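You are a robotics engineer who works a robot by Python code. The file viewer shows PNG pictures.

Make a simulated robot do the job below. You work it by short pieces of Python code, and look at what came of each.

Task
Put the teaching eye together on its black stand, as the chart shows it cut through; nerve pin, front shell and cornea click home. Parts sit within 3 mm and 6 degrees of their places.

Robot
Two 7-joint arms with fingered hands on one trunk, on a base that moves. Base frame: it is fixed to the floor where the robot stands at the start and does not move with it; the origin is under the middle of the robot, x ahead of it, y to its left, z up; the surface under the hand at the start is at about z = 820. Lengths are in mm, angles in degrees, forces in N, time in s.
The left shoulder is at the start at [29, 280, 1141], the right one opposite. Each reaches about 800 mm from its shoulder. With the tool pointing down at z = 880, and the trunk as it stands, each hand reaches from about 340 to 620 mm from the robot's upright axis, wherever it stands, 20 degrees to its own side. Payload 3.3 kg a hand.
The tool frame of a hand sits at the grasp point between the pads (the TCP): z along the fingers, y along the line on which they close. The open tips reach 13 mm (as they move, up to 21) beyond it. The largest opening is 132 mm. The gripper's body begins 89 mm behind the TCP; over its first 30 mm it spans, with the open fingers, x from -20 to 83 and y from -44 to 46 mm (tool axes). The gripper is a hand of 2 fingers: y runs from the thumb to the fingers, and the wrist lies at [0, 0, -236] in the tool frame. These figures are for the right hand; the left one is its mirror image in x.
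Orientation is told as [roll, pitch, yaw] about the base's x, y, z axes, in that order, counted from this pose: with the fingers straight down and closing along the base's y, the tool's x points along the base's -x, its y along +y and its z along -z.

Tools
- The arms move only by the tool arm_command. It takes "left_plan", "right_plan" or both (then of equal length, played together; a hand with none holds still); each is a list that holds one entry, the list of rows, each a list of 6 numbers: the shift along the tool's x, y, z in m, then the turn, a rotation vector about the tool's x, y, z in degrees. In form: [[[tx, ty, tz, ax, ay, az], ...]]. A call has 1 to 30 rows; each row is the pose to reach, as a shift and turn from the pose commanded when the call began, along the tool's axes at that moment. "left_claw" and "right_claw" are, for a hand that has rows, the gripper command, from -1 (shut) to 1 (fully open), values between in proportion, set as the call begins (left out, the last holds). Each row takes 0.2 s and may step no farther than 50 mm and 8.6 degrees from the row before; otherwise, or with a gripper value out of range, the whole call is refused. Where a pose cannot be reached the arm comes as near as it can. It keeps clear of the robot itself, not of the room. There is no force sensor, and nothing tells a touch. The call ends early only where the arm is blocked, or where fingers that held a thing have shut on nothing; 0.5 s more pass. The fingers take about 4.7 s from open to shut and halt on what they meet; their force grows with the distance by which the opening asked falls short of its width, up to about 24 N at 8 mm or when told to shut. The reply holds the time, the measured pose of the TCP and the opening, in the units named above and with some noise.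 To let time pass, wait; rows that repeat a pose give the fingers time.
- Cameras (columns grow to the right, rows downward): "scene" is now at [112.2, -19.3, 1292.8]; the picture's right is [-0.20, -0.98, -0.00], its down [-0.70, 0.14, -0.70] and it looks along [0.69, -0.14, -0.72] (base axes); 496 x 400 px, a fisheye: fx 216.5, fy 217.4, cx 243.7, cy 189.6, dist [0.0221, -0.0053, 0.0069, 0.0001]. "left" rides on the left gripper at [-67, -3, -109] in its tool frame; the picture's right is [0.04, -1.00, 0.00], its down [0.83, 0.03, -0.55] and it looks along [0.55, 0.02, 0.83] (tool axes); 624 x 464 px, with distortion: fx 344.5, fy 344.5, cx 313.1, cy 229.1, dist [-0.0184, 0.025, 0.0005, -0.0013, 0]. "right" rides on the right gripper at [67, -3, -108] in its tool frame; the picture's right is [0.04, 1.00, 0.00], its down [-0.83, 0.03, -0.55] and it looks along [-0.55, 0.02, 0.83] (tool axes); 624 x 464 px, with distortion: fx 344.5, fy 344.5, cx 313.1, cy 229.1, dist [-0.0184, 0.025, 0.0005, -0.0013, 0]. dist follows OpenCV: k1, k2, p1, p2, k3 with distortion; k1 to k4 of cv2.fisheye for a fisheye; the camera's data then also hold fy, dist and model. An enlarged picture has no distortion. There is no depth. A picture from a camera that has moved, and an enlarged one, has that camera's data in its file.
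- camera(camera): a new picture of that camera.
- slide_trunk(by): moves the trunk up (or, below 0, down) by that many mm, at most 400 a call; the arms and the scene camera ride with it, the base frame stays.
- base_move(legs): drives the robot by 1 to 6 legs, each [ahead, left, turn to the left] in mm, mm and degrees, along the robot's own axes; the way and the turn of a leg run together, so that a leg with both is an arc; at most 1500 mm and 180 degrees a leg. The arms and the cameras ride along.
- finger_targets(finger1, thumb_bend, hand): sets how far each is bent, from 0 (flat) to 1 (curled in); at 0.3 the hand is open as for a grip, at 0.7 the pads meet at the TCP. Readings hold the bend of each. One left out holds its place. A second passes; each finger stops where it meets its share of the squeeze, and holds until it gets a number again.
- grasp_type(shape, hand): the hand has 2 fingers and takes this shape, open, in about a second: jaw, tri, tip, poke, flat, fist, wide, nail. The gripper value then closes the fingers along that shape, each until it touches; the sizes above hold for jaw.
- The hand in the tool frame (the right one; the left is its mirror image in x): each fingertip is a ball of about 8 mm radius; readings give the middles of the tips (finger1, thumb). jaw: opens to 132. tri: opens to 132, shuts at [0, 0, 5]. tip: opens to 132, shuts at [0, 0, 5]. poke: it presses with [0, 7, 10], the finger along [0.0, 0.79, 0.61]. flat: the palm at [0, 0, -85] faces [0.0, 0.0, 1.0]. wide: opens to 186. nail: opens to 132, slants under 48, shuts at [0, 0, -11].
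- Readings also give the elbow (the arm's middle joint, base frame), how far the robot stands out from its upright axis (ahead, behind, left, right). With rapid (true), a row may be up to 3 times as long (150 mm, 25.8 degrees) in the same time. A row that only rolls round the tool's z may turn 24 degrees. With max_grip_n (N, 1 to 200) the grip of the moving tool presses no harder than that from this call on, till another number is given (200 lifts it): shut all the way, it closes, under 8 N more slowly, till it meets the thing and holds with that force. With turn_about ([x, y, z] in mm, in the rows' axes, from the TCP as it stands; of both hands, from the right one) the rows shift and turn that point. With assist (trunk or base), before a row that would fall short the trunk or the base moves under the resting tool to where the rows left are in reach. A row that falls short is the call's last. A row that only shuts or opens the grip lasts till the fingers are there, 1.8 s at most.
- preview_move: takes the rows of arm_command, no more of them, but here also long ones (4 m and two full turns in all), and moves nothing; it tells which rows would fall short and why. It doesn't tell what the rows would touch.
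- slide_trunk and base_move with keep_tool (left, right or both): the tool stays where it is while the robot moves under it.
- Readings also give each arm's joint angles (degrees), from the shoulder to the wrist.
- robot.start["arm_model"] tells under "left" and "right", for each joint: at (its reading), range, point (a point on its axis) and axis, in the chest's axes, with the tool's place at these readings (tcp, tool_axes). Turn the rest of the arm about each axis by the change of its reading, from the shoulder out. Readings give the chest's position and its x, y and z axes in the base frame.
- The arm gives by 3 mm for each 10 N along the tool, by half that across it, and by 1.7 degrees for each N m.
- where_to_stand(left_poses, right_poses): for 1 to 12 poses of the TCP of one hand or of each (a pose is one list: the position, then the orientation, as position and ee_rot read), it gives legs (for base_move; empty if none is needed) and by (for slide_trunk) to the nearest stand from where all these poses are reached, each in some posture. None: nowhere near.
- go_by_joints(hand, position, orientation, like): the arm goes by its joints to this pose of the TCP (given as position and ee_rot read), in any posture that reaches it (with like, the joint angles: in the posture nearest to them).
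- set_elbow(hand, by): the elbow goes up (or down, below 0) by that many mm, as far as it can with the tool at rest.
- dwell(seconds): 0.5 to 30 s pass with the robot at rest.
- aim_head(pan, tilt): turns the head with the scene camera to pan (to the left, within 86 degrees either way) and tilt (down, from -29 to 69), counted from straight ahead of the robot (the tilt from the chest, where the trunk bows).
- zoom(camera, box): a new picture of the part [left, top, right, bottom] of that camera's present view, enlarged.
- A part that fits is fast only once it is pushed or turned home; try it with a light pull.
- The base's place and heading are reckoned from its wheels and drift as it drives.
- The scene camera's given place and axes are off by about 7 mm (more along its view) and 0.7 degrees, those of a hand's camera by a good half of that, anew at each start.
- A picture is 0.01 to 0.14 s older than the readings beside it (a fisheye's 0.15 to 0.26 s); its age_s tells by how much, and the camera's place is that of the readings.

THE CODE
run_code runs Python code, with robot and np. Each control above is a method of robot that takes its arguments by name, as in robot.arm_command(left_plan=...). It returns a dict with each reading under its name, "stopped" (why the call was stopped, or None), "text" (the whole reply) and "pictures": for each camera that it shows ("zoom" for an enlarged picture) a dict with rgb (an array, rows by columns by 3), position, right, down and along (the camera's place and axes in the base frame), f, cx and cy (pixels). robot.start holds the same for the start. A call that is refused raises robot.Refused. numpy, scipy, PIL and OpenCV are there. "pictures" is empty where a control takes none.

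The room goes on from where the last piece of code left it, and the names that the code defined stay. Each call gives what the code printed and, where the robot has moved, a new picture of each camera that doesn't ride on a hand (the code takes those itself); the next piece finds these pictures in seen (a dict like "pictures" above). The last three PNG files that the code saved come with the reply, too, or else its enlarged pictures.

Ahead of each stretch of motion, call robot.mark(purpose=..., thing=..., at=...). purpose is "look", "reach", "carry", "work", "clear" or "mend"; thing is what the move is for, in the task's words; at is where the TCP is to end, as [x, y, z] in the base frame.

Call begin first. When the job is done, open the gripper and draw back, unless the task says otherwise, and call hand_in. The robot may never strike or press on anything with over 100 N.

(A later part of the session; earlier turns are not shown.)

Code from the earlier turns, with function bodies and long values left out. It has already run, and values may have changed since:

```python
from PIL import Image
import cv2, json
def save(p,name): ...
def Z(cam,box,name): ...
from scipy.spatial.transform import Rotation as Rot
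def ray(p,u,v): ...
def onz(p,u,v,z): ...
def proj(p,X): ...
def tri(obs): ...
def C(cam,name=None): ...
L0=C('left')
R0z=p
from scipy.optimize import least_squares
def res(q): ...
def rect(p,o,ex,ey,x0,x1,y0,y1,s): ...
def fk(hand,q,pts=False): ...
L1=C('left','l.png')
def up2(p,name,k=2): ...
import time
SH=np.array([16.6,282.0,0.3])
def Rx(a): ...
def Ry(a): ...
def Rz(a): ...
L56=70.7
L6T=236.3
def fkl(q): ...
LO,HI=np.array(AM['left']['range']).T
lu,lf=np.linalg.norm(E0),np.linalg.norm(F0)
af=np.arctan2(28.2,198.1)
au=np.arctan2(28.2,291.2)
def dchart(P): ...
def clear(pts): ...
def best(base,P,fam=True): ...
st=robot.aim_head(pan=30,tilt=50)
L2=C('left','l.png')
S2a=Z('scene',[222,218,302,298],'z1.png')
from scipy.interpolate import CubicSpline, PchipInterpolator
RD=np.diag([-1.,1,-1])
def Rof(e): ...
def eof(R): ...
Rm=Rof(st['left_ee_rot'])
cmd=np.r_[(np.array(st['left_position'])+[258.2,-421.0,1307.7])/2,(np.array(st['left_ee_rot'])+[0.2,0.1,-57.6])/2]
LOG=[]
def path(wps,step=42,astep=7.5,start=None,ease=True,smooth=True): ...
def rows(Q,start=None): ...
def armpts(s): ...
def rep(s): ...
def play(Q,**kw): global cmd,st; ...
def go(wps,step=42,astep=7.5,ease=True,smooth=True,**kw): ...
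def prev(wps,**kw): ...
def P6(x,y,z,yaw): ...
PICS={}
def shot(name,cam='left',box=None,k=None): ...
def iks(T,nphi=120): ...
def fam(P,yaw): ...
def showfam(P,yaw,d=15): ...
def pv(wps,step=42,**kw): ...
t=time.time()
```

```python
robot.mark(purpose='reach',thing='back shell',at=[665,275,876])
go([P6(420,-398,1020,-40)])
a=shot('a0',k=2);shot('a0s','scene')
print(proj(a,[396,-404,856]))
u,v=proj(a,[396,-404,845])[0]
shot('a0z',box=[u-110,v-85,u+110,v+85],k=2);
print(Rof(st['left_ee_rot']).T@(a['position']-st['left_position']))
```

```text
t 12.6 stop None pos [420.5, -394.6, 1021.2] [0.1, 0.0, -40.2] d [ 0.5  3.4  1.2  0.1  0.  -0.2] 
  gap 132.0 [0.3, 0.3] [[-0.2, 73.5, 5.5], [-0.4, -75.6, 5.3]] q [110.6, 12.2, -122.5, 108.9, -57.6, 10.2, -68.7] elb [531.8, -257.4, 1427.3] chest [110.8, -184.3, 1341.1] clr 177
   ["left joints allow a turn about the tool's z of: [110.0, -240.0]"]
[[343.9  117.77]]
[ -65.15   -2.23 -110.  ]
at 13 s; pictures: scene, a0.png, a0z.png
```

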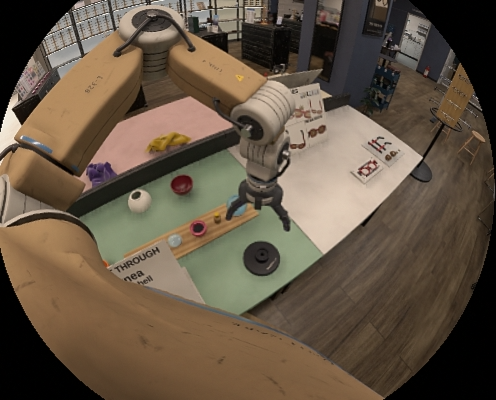

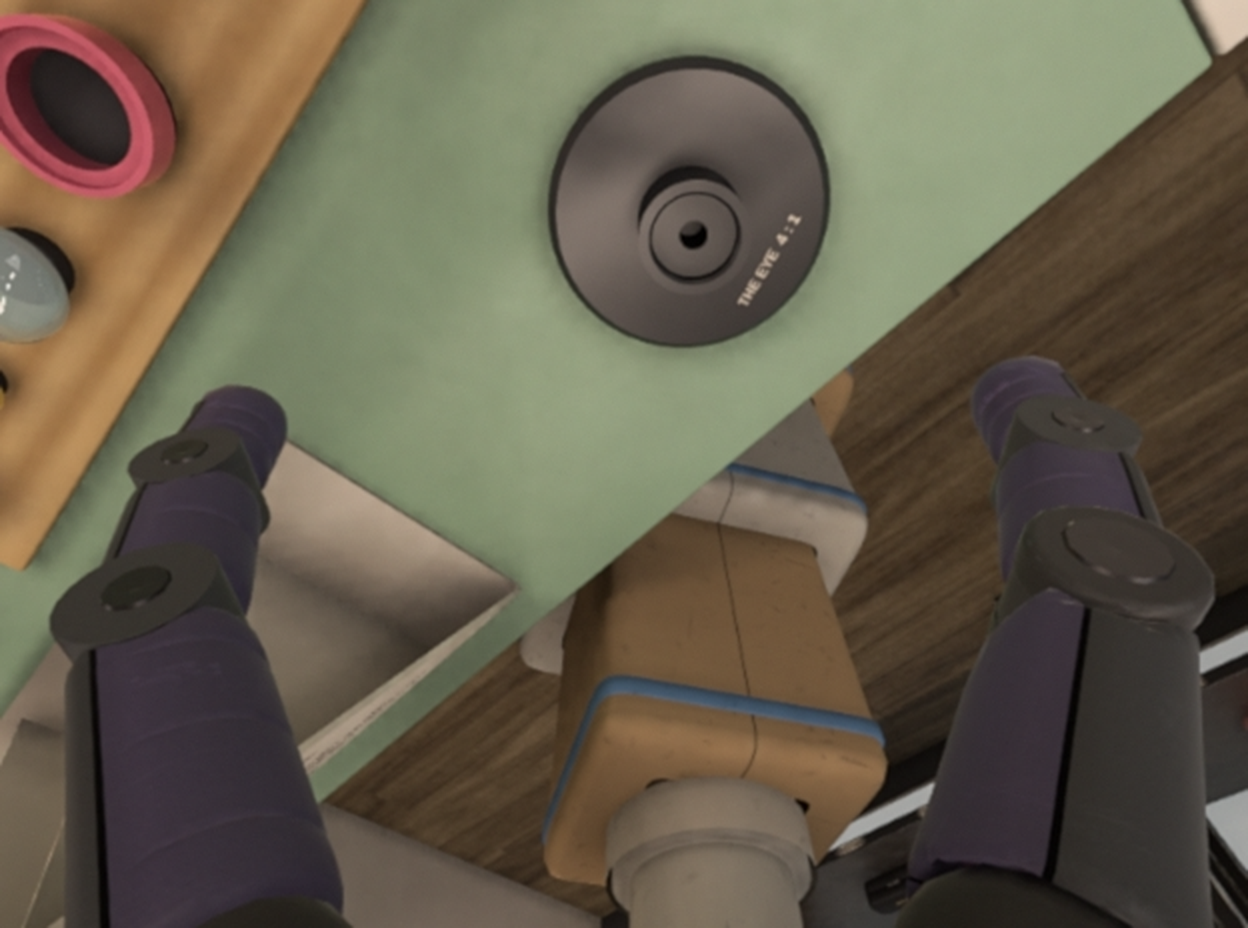

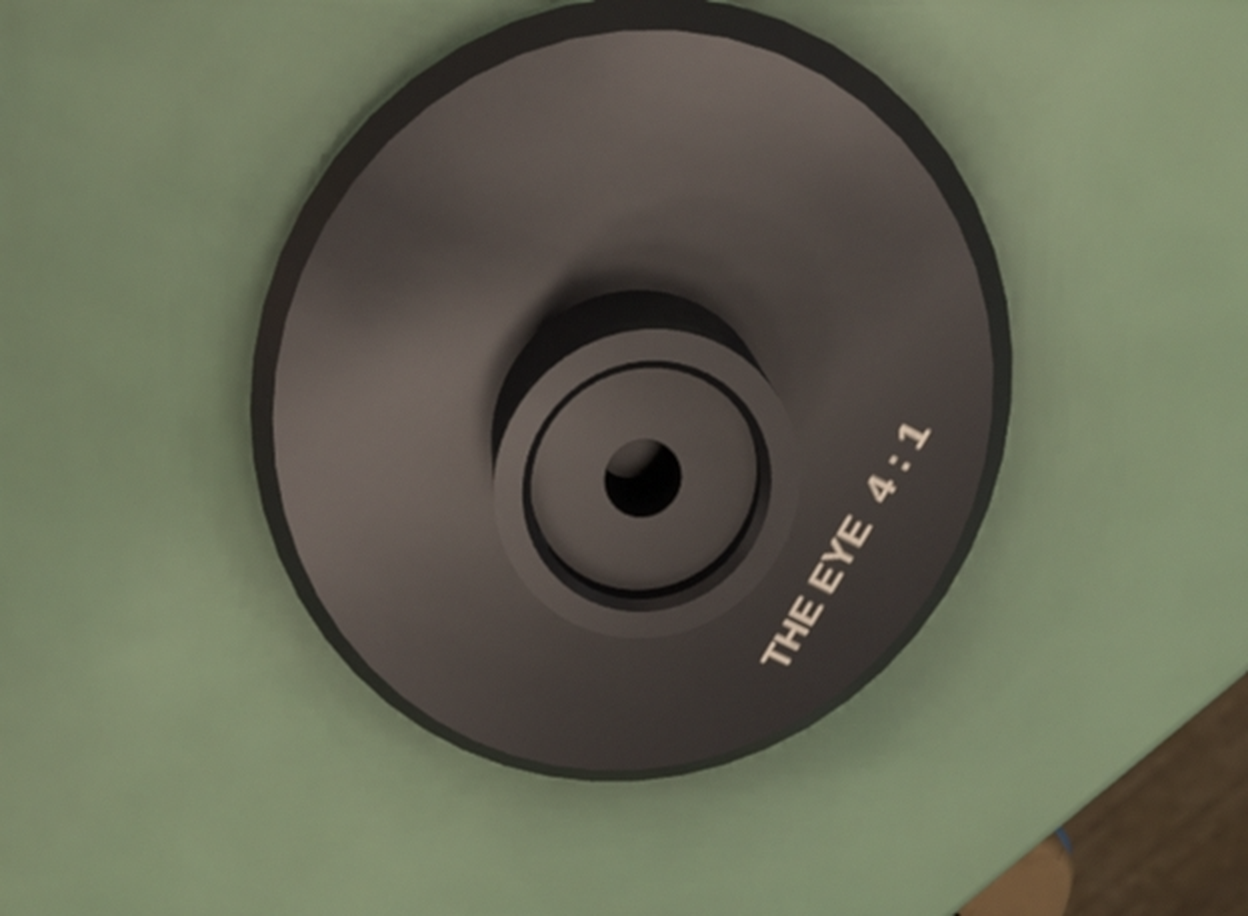

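```python
from scipy.ndimage import map_coordinates, gaussian_filter
def circ(c,r,a): a=np.radians(a);return np.c_[c[0]+r*np.cos(a),c[1]+r*np.sin(a),np.full(len(a),c[2])]
def edges(p,c,r,w=8,pol=0,ang=None,col=None,thr=1.0,sig=1.0):
    # ang is relative to the direction towards the camera (0 = near side); pol>0: brighter outward
    a0=np.degrees(np.arctan2(p['position'][1]-c[1],p['position'][0]-c[0]))
    a=a0+(np.arange(0,360,4.) if ang is None else np.concatenate([np.arange(x,y,3.) for x,y in ang]))
    uv=proj(p,circ(c,r,a));tg=proj(p,circ(c,r,a+0.5))-uv;n=np.c_[tg[:,1],-tg[:,0]];n/=np.linalg.norm(n,axis=1)[:,None]
    n*=np.sign(((proj(p,circ(c,r*1.02,a))-uv)*n).sum(1))[:,None]
    im=gaussian_filter(p['rgb'].astype(float),(sig,sig,0));Hh,Ww=im.shape[:2]
    s=np.arange(-w,w+.01,0.25);out=[]
    for q,nn in zip(uv,n):
        pts=q+s[:,None]*nn
        if pts.min()<2 or pts[:,0].max()>Ww-3 or pts[:,1].max()>Hh-3: continue
        tt=np.array([-nn[1],nn[0]])
        v=sum(np.stack([map_coordinates(im[...,k],(pts+o*tt).T[::-1],order=1) for k in range(3)],1) for o in(-1.5,0,1.5))/3
        g=gaussian_filter(np.gradient(v,0.25,axis=0),(2,0))
        g=np.linalg.norm(g,axis=1)/1.732 if (pol==0 and col is None) else g@(np.array(col,float) if col is not None else np.ones(3)/3*pol)
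        i=g.argmax()
        if 0<i<len(s)-1 and g[i]>thr: out.append(q+(s[i]+0.25*0.5*(g[i-1]-g[i+1])/(g[i-1]-2*g[i]+g[i+1]))*nn)
    return np.array(out).reshape(-1,2)
def rays(p,E):
    f=p['f'];fy=p.get('fy',f);K=np.array([[f,0,p['cx']],[0,fy,p['cy']],[0,0,1.]]);E=np.array(E,float)
    if p.get('model')=='radial': xy=cv2.undistortPoints(E.reshape(-1,1,2),K,np.array(p['dist'],float))[:,0]
    elif 'dist' in p: xy=cv2.fisheye.undistortPoints(E.reshape(-1,1,2),K,np.array(p['dist'],float))[:,0]
    else: xy=(E-[p['cx'],p['cy']])/[f,fy]
    d=np.c_[xy,np.ones(len(xy))]@np.array([p['right'],p['down'],p['along']]);return d/np.linalg.norm(d,axis=1)[:,None]
def cres(p,E,c,r,d=None):
    d=rays(p,E) if d is None else d;X=p['position']+d*((c[2]-p['position'][2])/d[:,2])[:,None]
    return np.linalg.norm(X[:,:2]-c[:2],axis=1)-r
FITS={}
def fitc(p,c,r,free='xyz',ws=(10,4,2.5),key=None,quiet=False,**kw):
    x=np.r_[np.array(c,float),r];idx=['xyzr'.index(k) for k in free]
    for w in ws:
        E=edges(p,x[:3],x[3],w=w,**kw)
        if len(E)<6: print('too few edges',key);return x
        d=rays(p,E)
        def f(q):
            y=x.copy();y[idx]=q;return cres(p,E,y[:3],y[3],d)
        sc=np.linalg.norm(x[:3]-p['position'])/p['f']
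        s=least_squares(f,x[idx],loss='cauchy',f_scale=sc*max(0.4,w/6));x[idx]=s.x
    g=abs(s.fun)<1.2*sc
    p.setdefault('fits',{})[key]=(x.copy(),E[g])
    if not quiet:print(p.get('name'),key,x,'n %d/%d rms %.2f'%(g.sum(),len(E),np.sqrt((s.fun[g]**2).mean())))
    return x
def over(p,name,circles=(),k=2,fits=True,gain=1):
    im=cv2.resize(np.clip(p['rgb'].astype(float)*gain,0,255).astype(np.uint8),None,fx=k,fy=k,interpolation=cv2.INTER_CUBIC)
    def dots(U,col,r=1):
        for u in U:
            if abs(u).max()<5000:cv2.circle(im,tuple(int(round(((t+.5)*k-.5)*16)) for t in u),r*16,col,-1,cv2.LINE_AA,4)
    for c in circles: dots(proj(p,circ(c[:3],c[3],np.arange(0,360,3.))),(0,255,255))
    if fits:
        for x,E in p.get('fits',{}).values():
            dots(proj(p,circ(x[:3],x[3],np.arange(0,360,5.))),(0,255,0));dots(E,(255,0,0))
    Image.fromarray(im).save(name)
p=PICS['a0z'];h=onz(p,643/2,478/2,856);print(h)
fitc(p,h,5.75,'xyr',pol=1,key='hole',ws=(4,2))
fitc(p,[h[0],h[1],834],56,'xyr',pol=-1,key='plate')
fitc(p,[h[0],h[1],862],18,'xyr',pol=1,key='sock',ws=(4,2))
fitc(p,[h[0],h[1],862],22,'xyr',pol=-1,key='post',ws=(4,2),ang=[(-80,80)])
over(p,'o1.png')
S2a['name']='S2a';p=S2a;h=onz(p,478/2,411/2,856)
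fitc(p,h,5.75,'xyr',pol=1,key='hole',ws=(3,2));fitc(p,[h[0],h[1],834],56,'xyr',pol=-1,key='plate',ws=(3,2),thr=0.3)
fitc(p,[h[0],h[1],830],60,'xyr',pol=1,key='out',ws=(5,2),ang=[(100,260)])
over(p,'o2.png',gain=2)
p=R0z;p['name']='R0z';h=onz(p,303,275,856)
fitc(p,h,5.75,'xyr',pol=1,key='hole',ws=(3,2));fitc(p,[h[0],h[1],830],60,'xyr',pol=1,key='out',ws=(8,2),ang=[(100,260)])
```

```text
[ 394.64 -405.82  856.  ]
a0z hole [ 394.8  -405.73  856.      5.65] n 90/90 rms 0.02
a0z plate [ 394.79 -405.57  834.     56.07] n 87/87 rms 0.05
a0z sock [ 394.68 -405.72  862.     17.93] n 90/90 rms 0.01
a0z post [ 394.82 -405.78  862.     21.98] n 54/54 rms 0.05
S2a hole [ 397.31 -403.69  856.      5.65] n 90/90 rms 0.03
S2a plate [ 397.31 -403.64  834.     56.36] n 64/64 rms 0.08
S2a out [ 397.2  -403.45  830.     60.37] n 54/54 rms 0.04
R0z hole [ 396.89 -397.44  856.      5.58] n 90/90 rms 0.01
R0z out [ 396.64 -397.69  830.     59.53] n 54/54 rms 0.04
at 13 s; pictures: o1.png, o2.png
```

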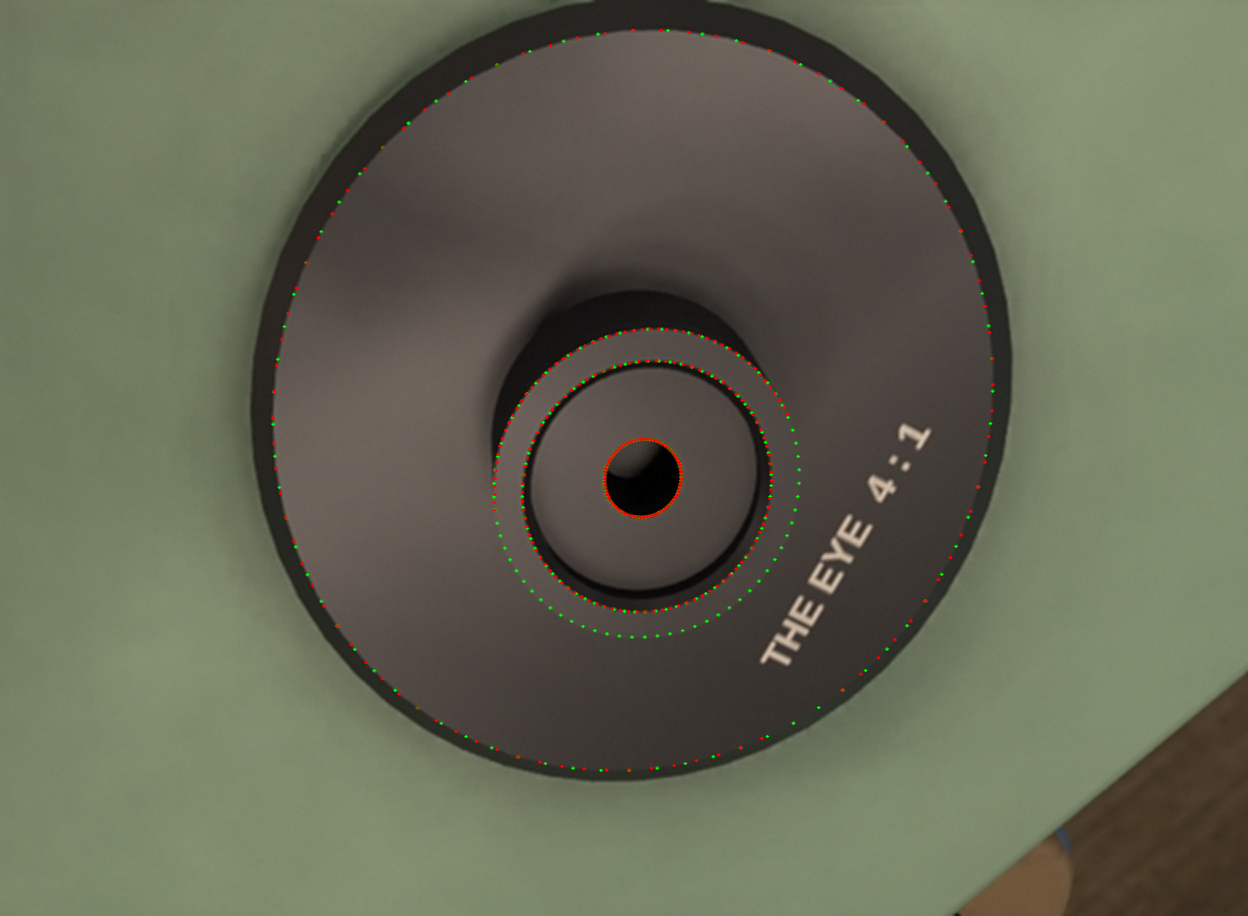

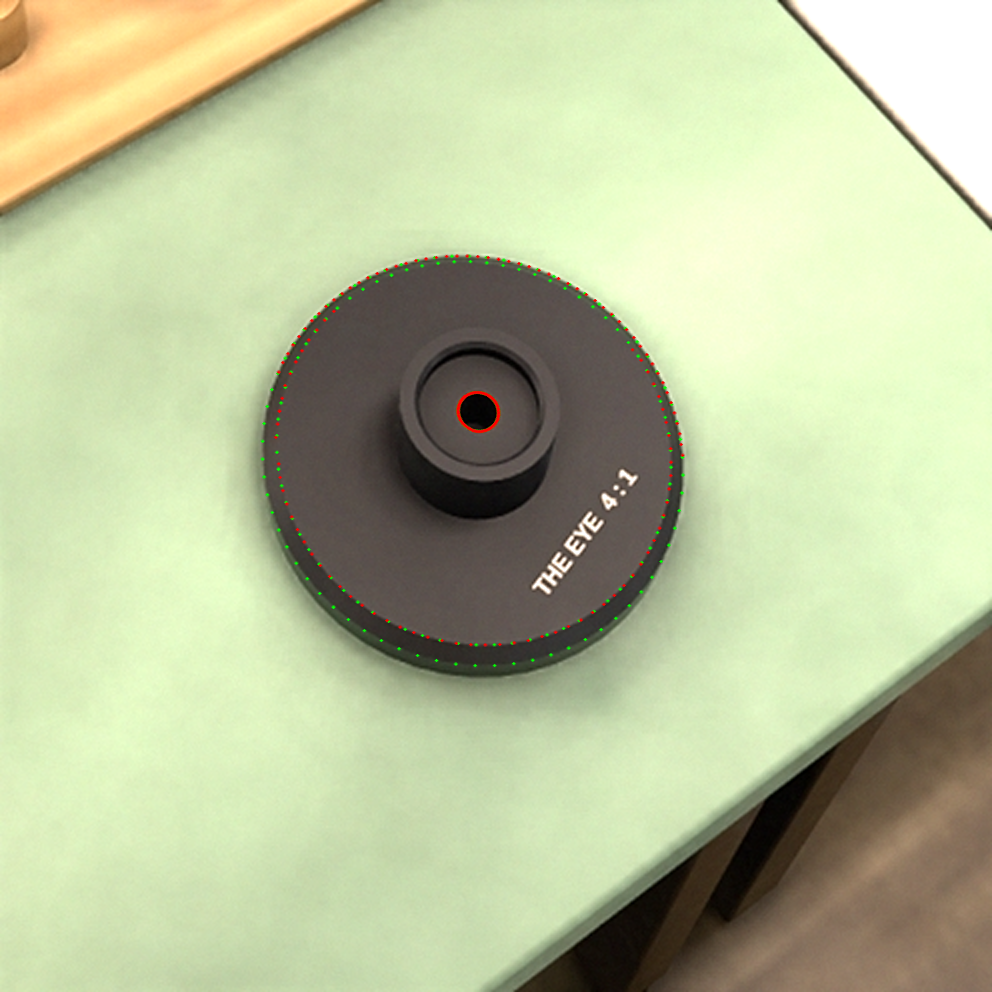

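```python
RCT=Rof(st['left_ee_rot']).T@np.array([a['right'],a['down'],a['along']]).T  # camera axes in tool frame
np.set_printoptions(precision=4)
print(RCT)
for pp,e in ((L0,robot.start['left_ee_rot']),(L1,[0.1,0.1,0]),(L2,[0.2,0.1,-57.6])):
    print(Rot.from_matrix(RCT@(Rof(e).T@np.array([pp['right'],pp['down'],pp['along']]).T).T).as_rotvec(degrees=True))
print(L1['position']-[284.4,-3.0,1308.8])
np.set_printoptions(precision=2)
def intool(p,pos=(-67,-3,-109),R=None):
    q=dict(p);R=RCT if R is None else R
    q['position']=np.array(pos,float);q['right'],q['down'],q['along']=R.T;q['fits']={};return q
f1=shot('f1',box=[15,170,195,340]);f2=shot('f2',box=[440,160,620,330])
print(f1['along'],a['along'],f1['f'],f1['cx'],f1['cy'])
def ballsil(p,c,r):
    v=np.array(c)-p['position'];D=np.linalg.norm(v);v/=D;e1=np.cross(v,[0.3,0.2,1]);e1/=np.linalg.norm(e1);e2=np.cross(v,e1);t=np.radians(np.arange(0,360,5))[:,None]
    return proj(p,p['position']+v*(D-r*r/D)+r*np.sqrt(1-r*r/D/D)*(np.cos(t)*e1+np.sin(t)*e2))
def marks(p,name,Us,k=2,gain=1):
    im=cv2.resize(np.clip(p['rgb'].astype(float)*gain,0,255).astype(np.uint8),None,fx=k,fy=k,interpolation=cv2.INTER_CUBIC)
    for U in Us:
        for u in U: cv2.circle(im,tuple(int(round(((t+.5)*k-.5)*16)) for t in u),24,(0,255,0),-1,cv2.LINE_AA,4)
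    Image.fromarray(im).save(name)
for f,i in ((f1,0),(f2,1)):
    q=intool(f);marks(q,'o%d.png'%i,[ballsil(q,st['left_fingertips'][i],8.3)],gain=1.5)
shot('h0','scene',box=[215,150,305,240],k=2);
```

```text
[[ 0.0415  0.8327  0.5523]
 [-0.9991  0.0344  0.0234]
 [ 0.0005 -0.5527  0.8332]]
[-0.0191  0.0007  0.0831]
[ 0.1168 -0.0899  0.065 ]
[-0.0474  0.018   0.0592]
[ 67.   -2.2 108.6]
[-0.41  0.38 -0.83] [-0.41  0.38 -0.83] 927.2 866.4 159.5
at 13 s; pictures: o0.png, o1.png, h0.png
```

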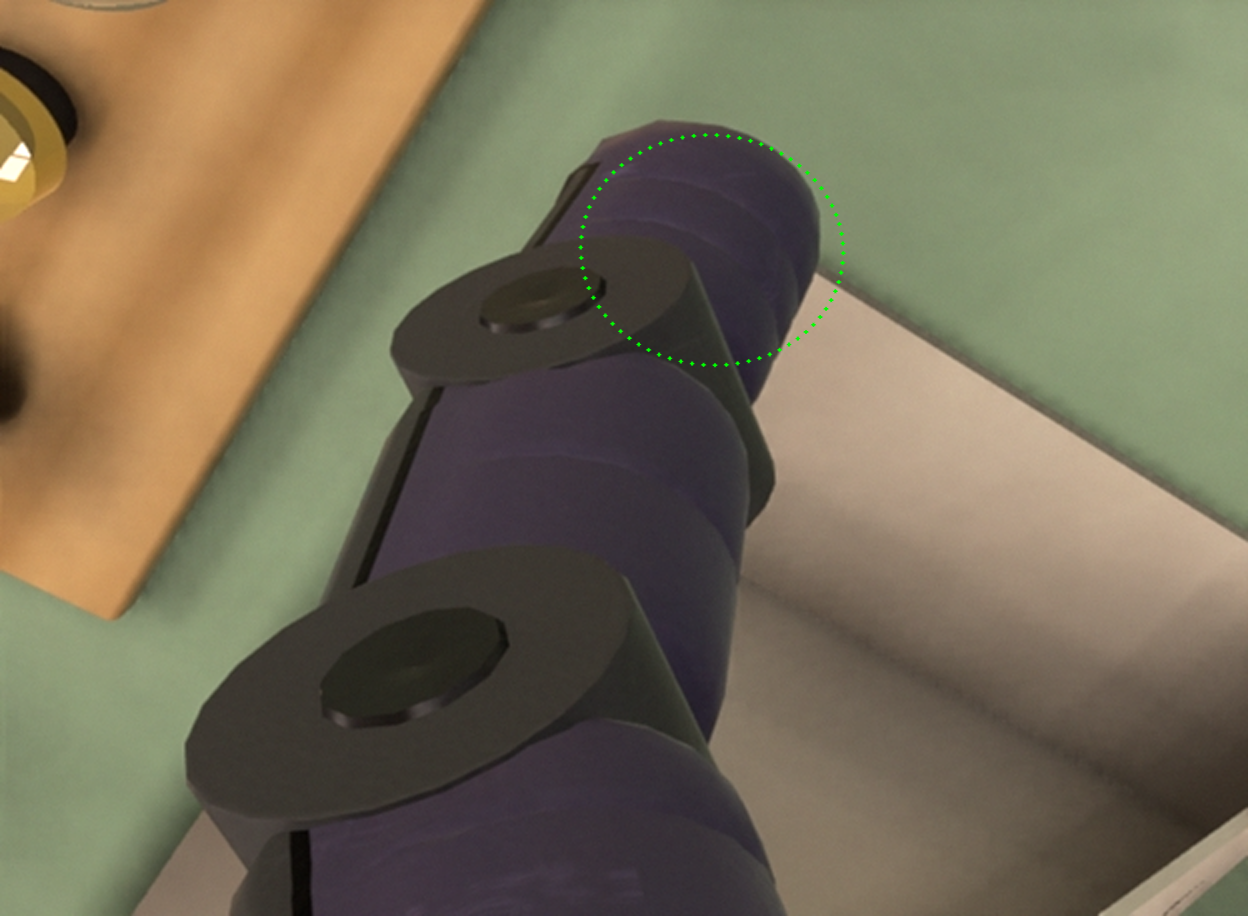

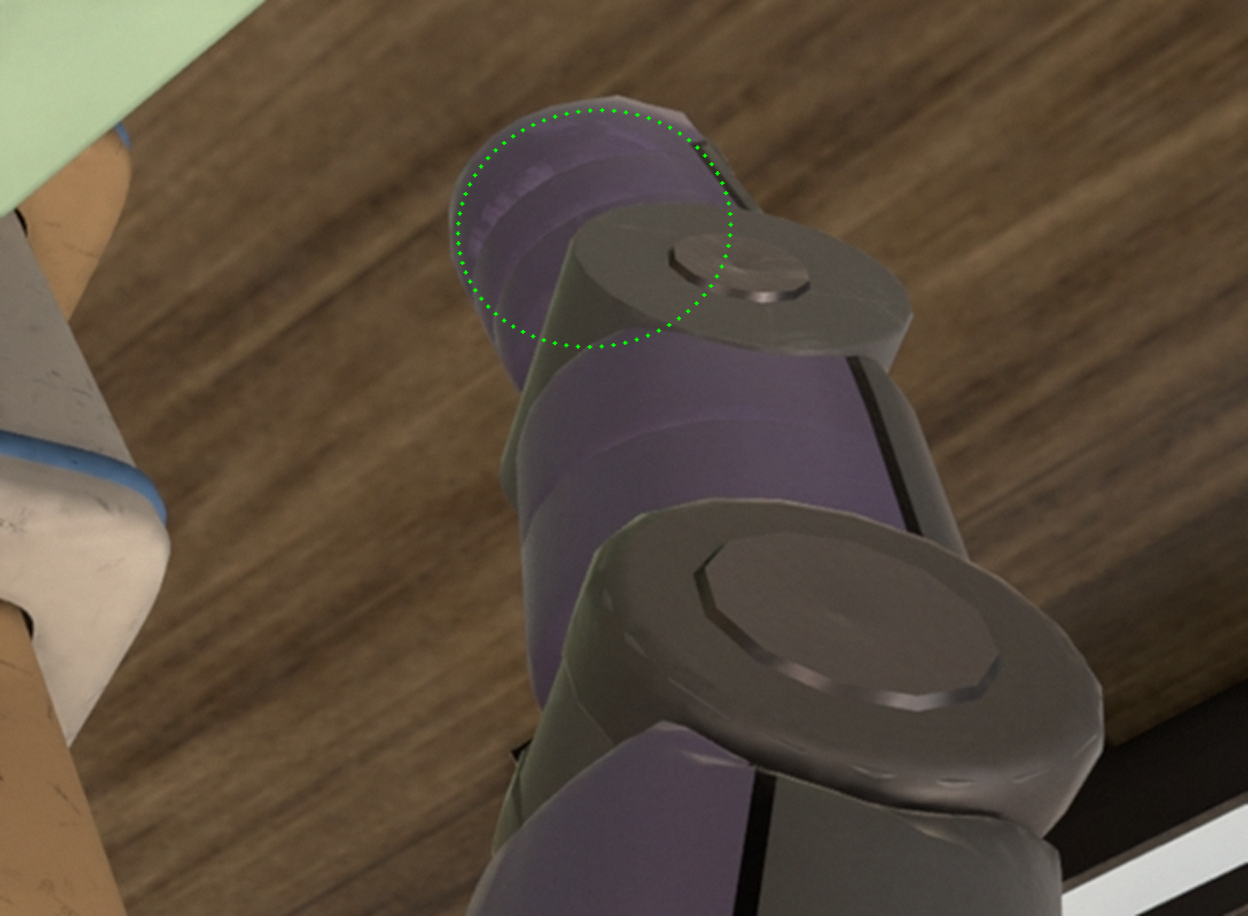

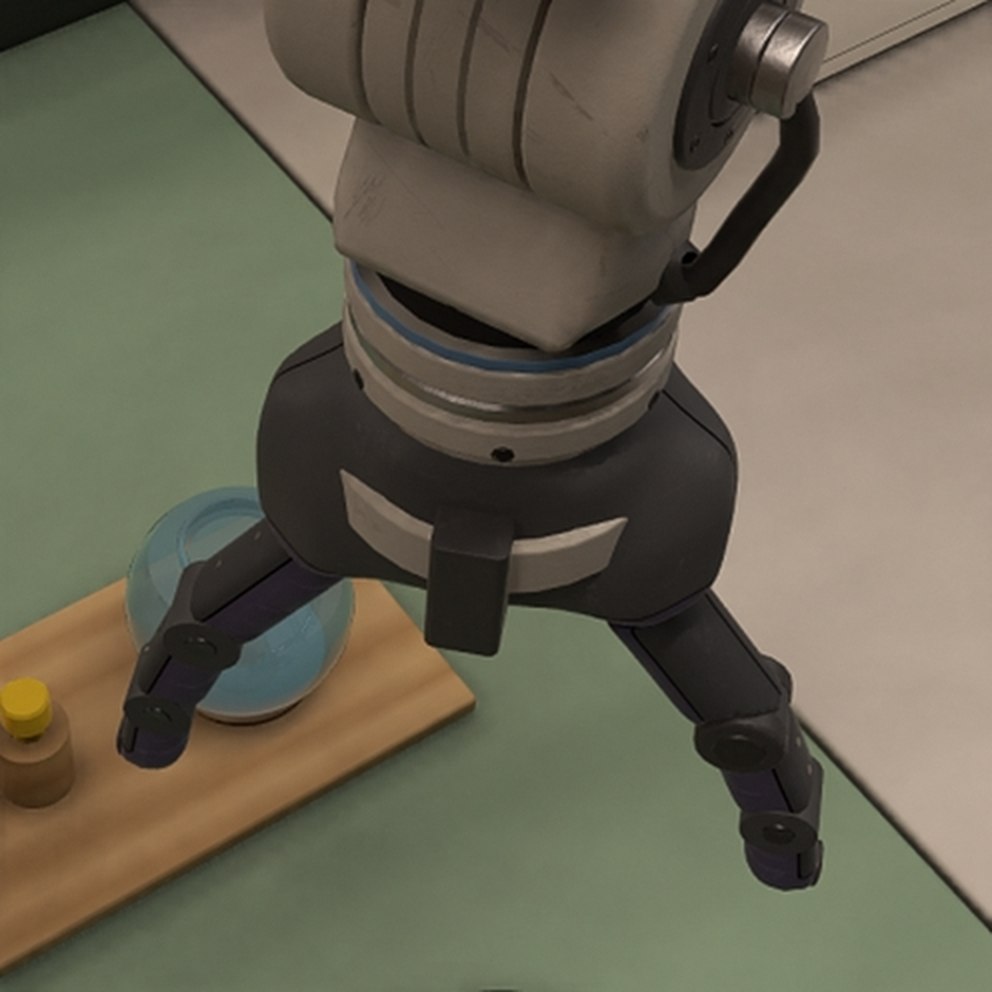

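```python
RCT=Rot.from_rotvec([-0.013,0.018,-0.052],degrees=True).as_matrix()@RCT
PCT=np.array([-66.6,-4.0,-108.4])
def cal(p,pose=None):
    c=p['cmd'] if pose is None else pose;R=Rof(c[3:])
    if 'raw' not in p: p['raw']={k:p[k] for k in('position','right','down','along')}
    p['position']=c[:3]+R@PCT;p['right'],p['down'],p['along']=(R@RCT).T;return p
def hshot(name,box=None,k=None): return cal(shot(name,'left',box,k))
def zshot(name,c,r,cam='left',k=None,dz=0):
    b=hshot('_t') if cam=='left' else shot('_t',cam)
    U=np.r_[proj(b,circ(c,r,np.arange(0,360,10.))),proj(b,circ([c[0],c[1],c[2]-dz],r,np.arange(0,360,10.)))];Hh,Ww=b['rgb'].shape[:2]
    lo=np.maximum(U.min(0),0);hi=np.minimum(U.max(0),[Ww,Hh])
    p=shot(name,cam,[lo[0],lo[1],hi[0],hi[1]],k)
    return cal(p) if cam=='left' else p
p=cal(PICS['a0z']);h=onz(p,643/2,478/2,856)
fitc(p,[h[0],h[1],834],56,'xyz',pol=-1,key='plate');fitc(p,[h[0],h[1],862],17.95,'xyz',pol=1,key='sock',ws=(4,2))
W1=[P6(620,-280,972,-15),P6(700,10,960,25),P6(665,278,945,60)]
print(pv(W1+[P6(665,278,876,60)]))
if pv(W1)=='ok':
    go(W1)
    hshot('b0',k=2)
```

```text
a0z plate [ 394.12 -411.61  831.68   56.  ] n 87/87 rms 0.05
a0z sock [ 393.88 -411.65  859.02   17.95] n 90/90 rms 0.01
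ok
t 17.9 stop None pos [664.5, 281.9, 946.8] [0.2, 0.1, 60.1] d [-0.5  3.9  1.8  0.2  0.1  0.1] 
  gap 132.0 [0.3, 0.3] [[-0.2, 73.5, 5.5], [-0.4, -75.6, 5.3]] q [87.7, 125.6, -118.6, 65.2, -62.4, 13.7, -119.8] elb [488.8, 216.9, 1336.3] chest [111.0, -179.1, 1340.9] clr 191
   ["left joints allow a turn about the tool's z of: [120.0, -310.0]"]
at 18 s; pictures: scene, b0.png
```

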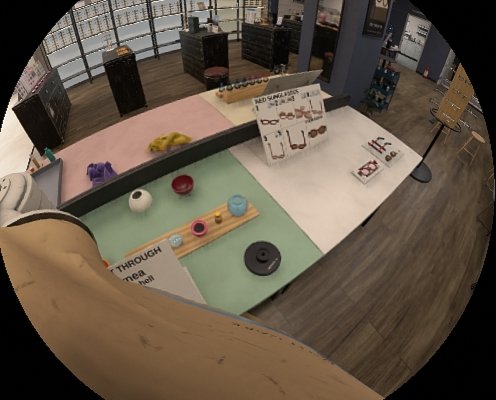

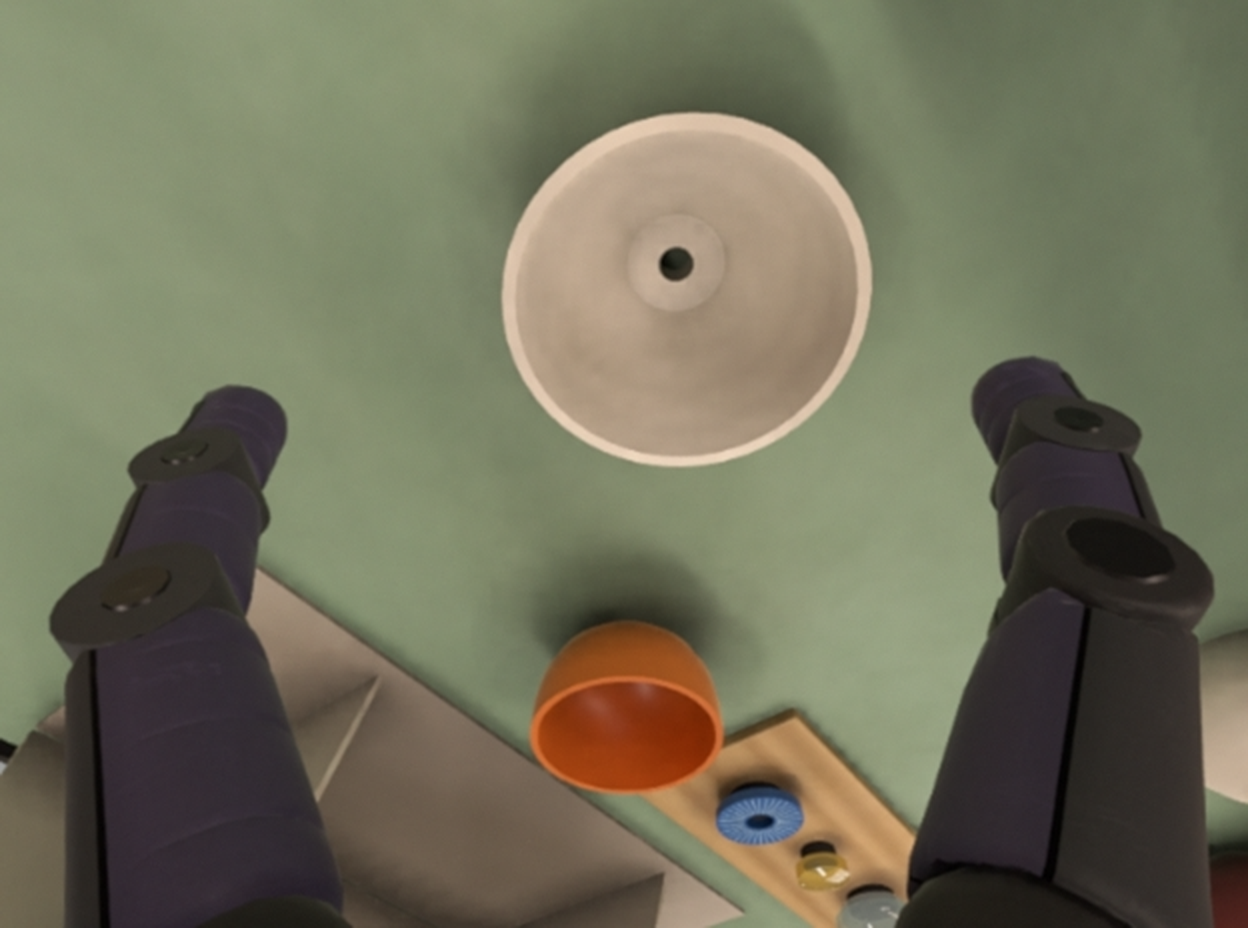

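```python
OFF=np.array([0,3.6,1.5,0,0,0]);cmd=cmd+OFF
for p in PICS.values():
    p['cmd']=p['cmd']+OFF
    if p['cam']=='left':cal(p)
for n in('a0','b0'):print(PICS[n]['raw']['position']-PICS[n]['position'])
b=PICS['b0'];h=onz(b,676/2,264/2,832);print(h)
p=zshot('b0z',[h[0],h[1],876],58)
xb=fitc(p,[h[0],h[1],876],50,'xyz',col=[-1,0,0],key='rim')
fitc(p,[h[0],h[1],xb[2]-43.6],5.7,'xyr',pol=1,key='hole')
over(p,'o1.png')
h=onz(b,627/2,738/2,872)
p=zshot('b0r',h,55,dz=40);fitc(p,h,39,'xyz',col=[0.3,1,0.5],key='rimin');over(p,'o2.png')
print(onz(b,745/2,912/2,820),onz(b,260/2,568/2,820),onz(b,663/2,874/2,820),onz(b,378/2,675/2,820),onz(b,796/2,710/2,826))
```

```text
[0.25 1.77 1.3 ]
[-0.76  0.92 -0.1 ]
[677.14 268.13 832.  ]
b0z rim [677.18 268.45 876.35  50.  ] n 90/90 rms 0.04
b0z hole [677.16 268.47 832.75   5.65] n 90/90 rms 0.02
b0r rimin [558.28 110.54 872.61  39.  ] n 90/90 rms 0.03
[ 479.05 -177.11  820.  ] [444.03 244.26 820.  ] [456.69 -97.2  820.  ] [437.38 160.34 820.  ] [610.86  26.06 826.  ]
at 18 s; pictures: o1.png, o2.png
```

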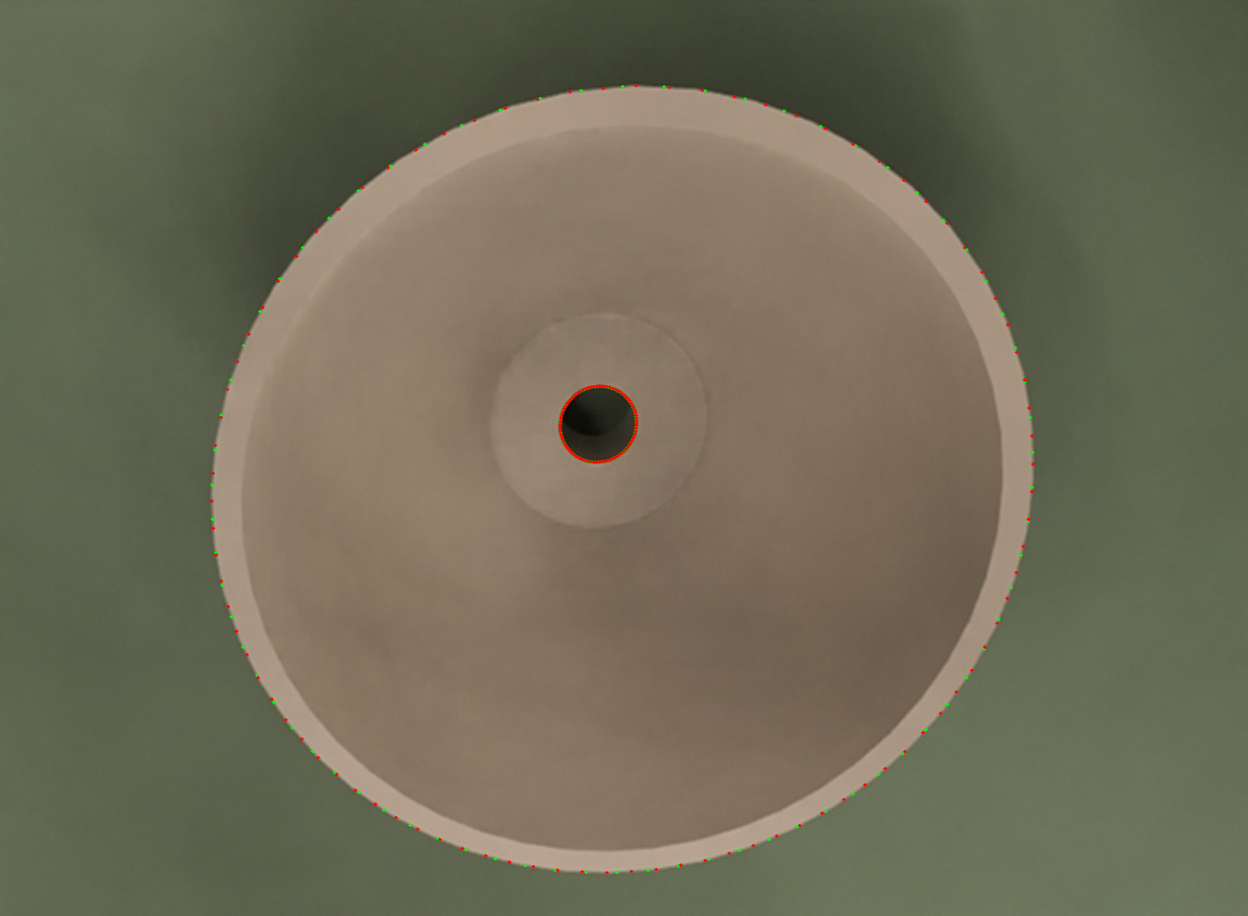

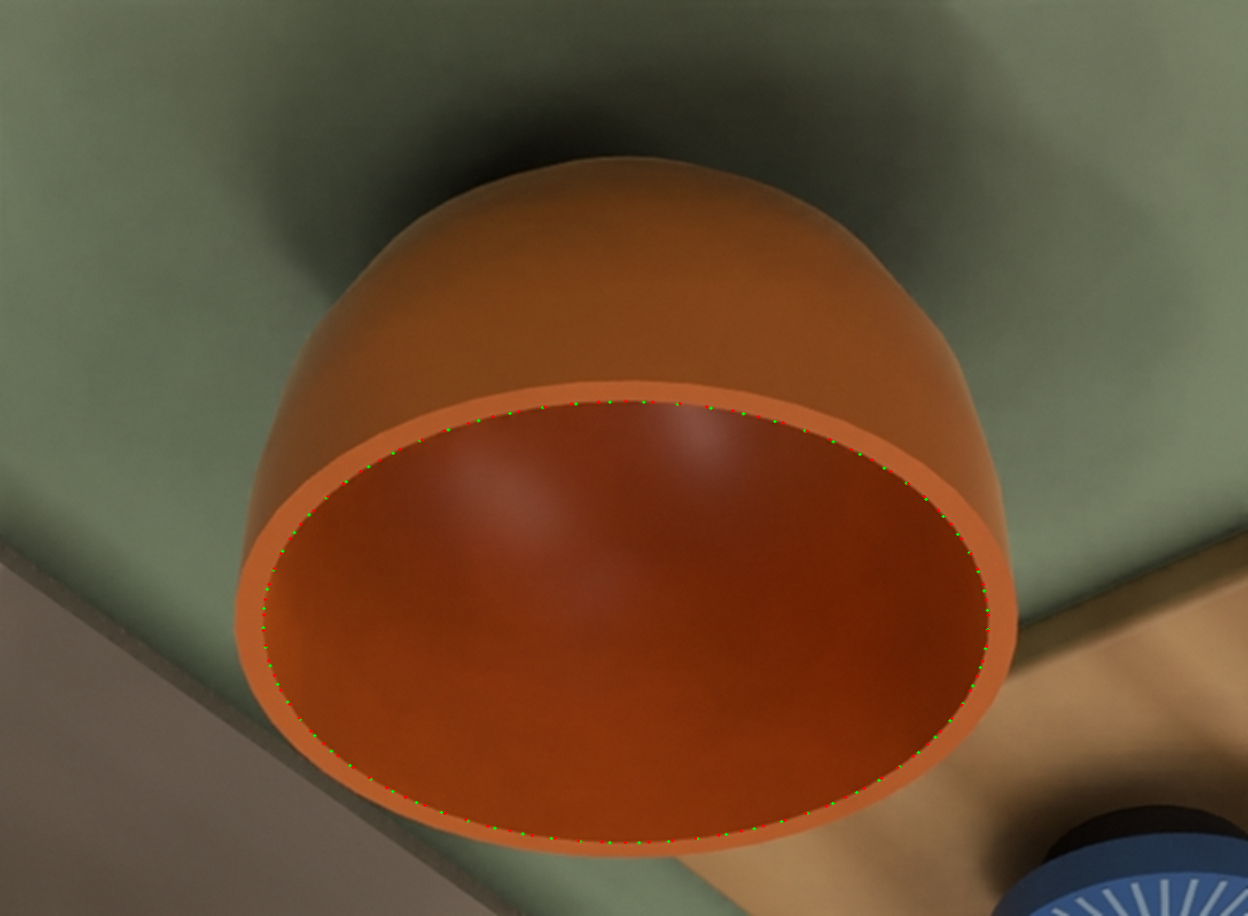

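```python
def claw(w): return float(np.clip(w/66-1,-1,1))
def tcp_for(c,yaw,off=(-0.3,-0.9)):
    o=Rof([0,0,yaw])@[off[0],off[1],0];return P6(c[0]-o[0],c[1]-o[1],c[2],yaw)
def dz(P,d): return np.array(P)+[0,0,d,0,0,0]
def totool(X,c=None):
    c=cmd if c is None else c;return Rof(c[3:]).T@(np.array(X[:3])-c[:3])
G=tcp_for([xb[0],xb[1],881],60)
robot.mark(purpose='reach',thing='back shell',at=[float(v) for v in G[:3]])
go([dz(G,25),G],step=20,left_claw=claw(114))
p=zshot('b1z',xb[:3],58);x=fitc(p,xb[:3],50,'xyz',col=[-1,0,0],key='rim');print(totool(x))
hshot('b1',k=2);
```

```text
t 19.3 stop None pos [676.8, 267.3, 879.0] [0.2, 0.2, 60.1] d [ 0.55 -1.34 -2.    0.2   0.2   0.1 ] 
  gap 110.2 [0.36, 0.37] [[0.1, 62.6, 6.9], [-0.5, -64.8, 5.3]] q [103.5, 119.2, -140.4, 55.0, -53.7, 15.4, -118.6] elb [517.1, 195.1, 1292.9] chest [111.3, -179.2, 1340.9] clr 165
   ["left joints allow a turn about the tool's z of: [60.0, -360.0]"]
b1z rim [679.59 267.01 877.08  50.  ] n 90/90 rms 0.04
[-0.26 -3.7   3.92]
at 19 s; pictures: scene, b1.png
```

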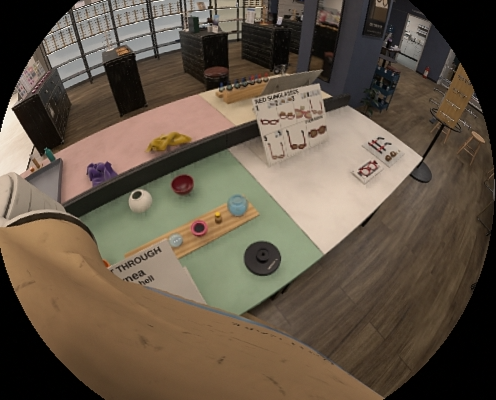

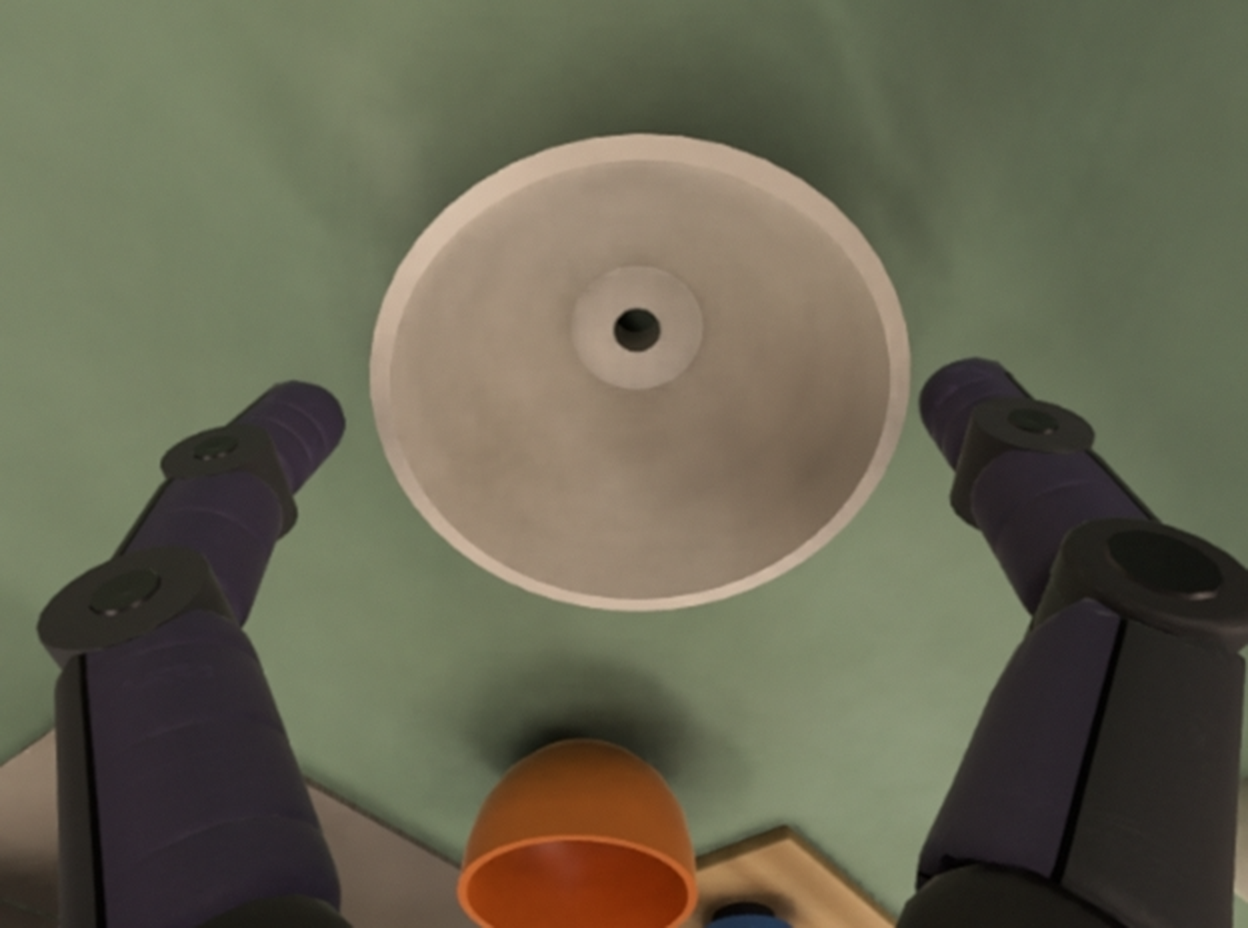

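```python
p=zshot('b1r',[558.3,110.5,872.6],55,dz=40);fitc(p,[560,109.5,873],39,'xyz',col=[0.3,1,0.5],key='rimin',ws=(16,5,2.5))
def rawd(p):
    Rr=np.array([p['raw'][k] for k in('right','down','along')]).T;Rc=np.array([p[k] for k in('right','down','along')]).T
    s=p['st'];Rch=np.array(s['chest axes']).T;T=Rch@fk('left',s['left_joint angles'])[0]+s['chest position']
    print(p['name'],'raw-cmd',p['raw']['position']-p['position'],Rot.from_matrix(Rr@Rc.T).as_rotvec(degrees=True),'meas-cmd',p['meas']-p['cmd'],'fk-cmd',T-p['cmd'][:3],s['robot x, y, heading'])
for n in('a0','b0','b1'):rawd(PICS[n])
```

```text
b1r rimin [557.59 110.76 873.04  39.  ] n 63/63 rms 0.04
a0 raw-cmd [0.25 1.77 1.3 ] [ 0.05 -0.07 -0.25] meas-cmd [ 0.5 -0.2 -0.3  0.1  0.  -0.2] fk-cmd [0.61 1.75 1.31] [107.6, -175.7, -57.9]
b0 raw-cmd [-0.76  0.92 -0.1 ] [0.02 0.36 0.13] meas-cmd [-0.5  0.3  0.3  0.2  0.1  0.1] fk-cmd [-0.68  1.88 -2.24] [107.6, -175.7, -57.9]
b1 raw-cmd [-1.52  1.49 -1.3 ] [-0.1   0.23  0.03] meas-cmd [ 0.55 -1.34 -2.    0.2   0.2   0.1 ] fk-cmd [ 0.09  1.72 -2.86] [107.6, -175.7, -57.9]
at 19 s; pictures: 107_zoom.png
```

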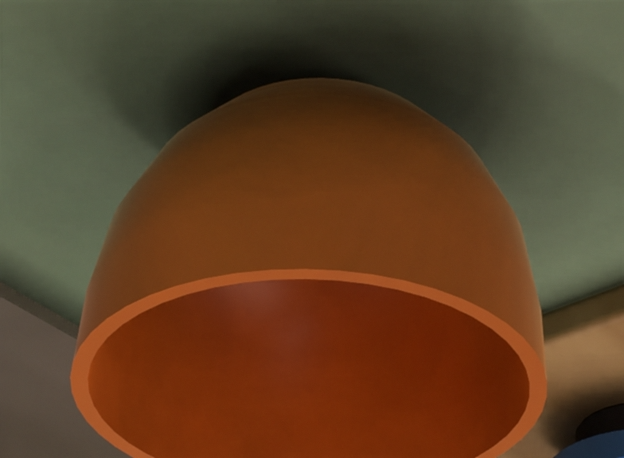

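```python
b1=PICS['b1']
print(onz(b,796/2,710/2,826),onz(b1,786/2,826/2,826))
for nm in('b0','b1'):
    p=PICS[nm]
    fitc(p,[678,268,876.5],50,'xyz',col=[-1,0,0],key='rim')
    fitc(p,[558,110.5,873],39,'xyz',col=[0.3,1,0.5],key='rimin',ws=(3,2))
p=PICS['b1z'];fitc(p,[679.6,267,833.5],5.7,'xyr',pol=1,key='hole')
ims=[rect(PICS[nm],np.array([400,-200,821.]),np.array([1.,0,0]),np.array([0,1.,0]),0,450,0,600,2) for nm in('b0','b1')]
Image.fromarray(np.dstack([ims[0][...,0],ims[1][...,0],ims[1][...,0]])).save('o1.png')
print(path([dz(G,25),G],step=20,start=PICS['b0']['cmd']))
```

```text
[610.86  26.06 826.  ] [610.26  29.57 826.  ]
b0 rim [677.13 268.61 876.49  50.  ] n 90/90 rms 0.04
b0 rimin [557.42 109.54 871.59  39.  ] n 90/90 rms 0.22
b1 rim [679.55 267.08 877.17  50.  ] n 90/90 rms 0.04
b1 rimin [556.76 109.96 872.48  39.  ] n 57/57 rms 0.10
b1z hole [679.62 267.1  833.5    5.65] n 90/90 rms 0.01
[[668.27 277.83 939.35   0.     0.    60.  ]
 [673.7  271.57 924.05   0.     0.    60.  ]
 [676.24 268.65 907.15   0.     0.    60.  ]
 [676.25 268.64 889.72   0.     0.    60.  ]
 [676.25 268.64 881.     0.     0.    60.  ]]
at 19 s; pictures: o1.png
```

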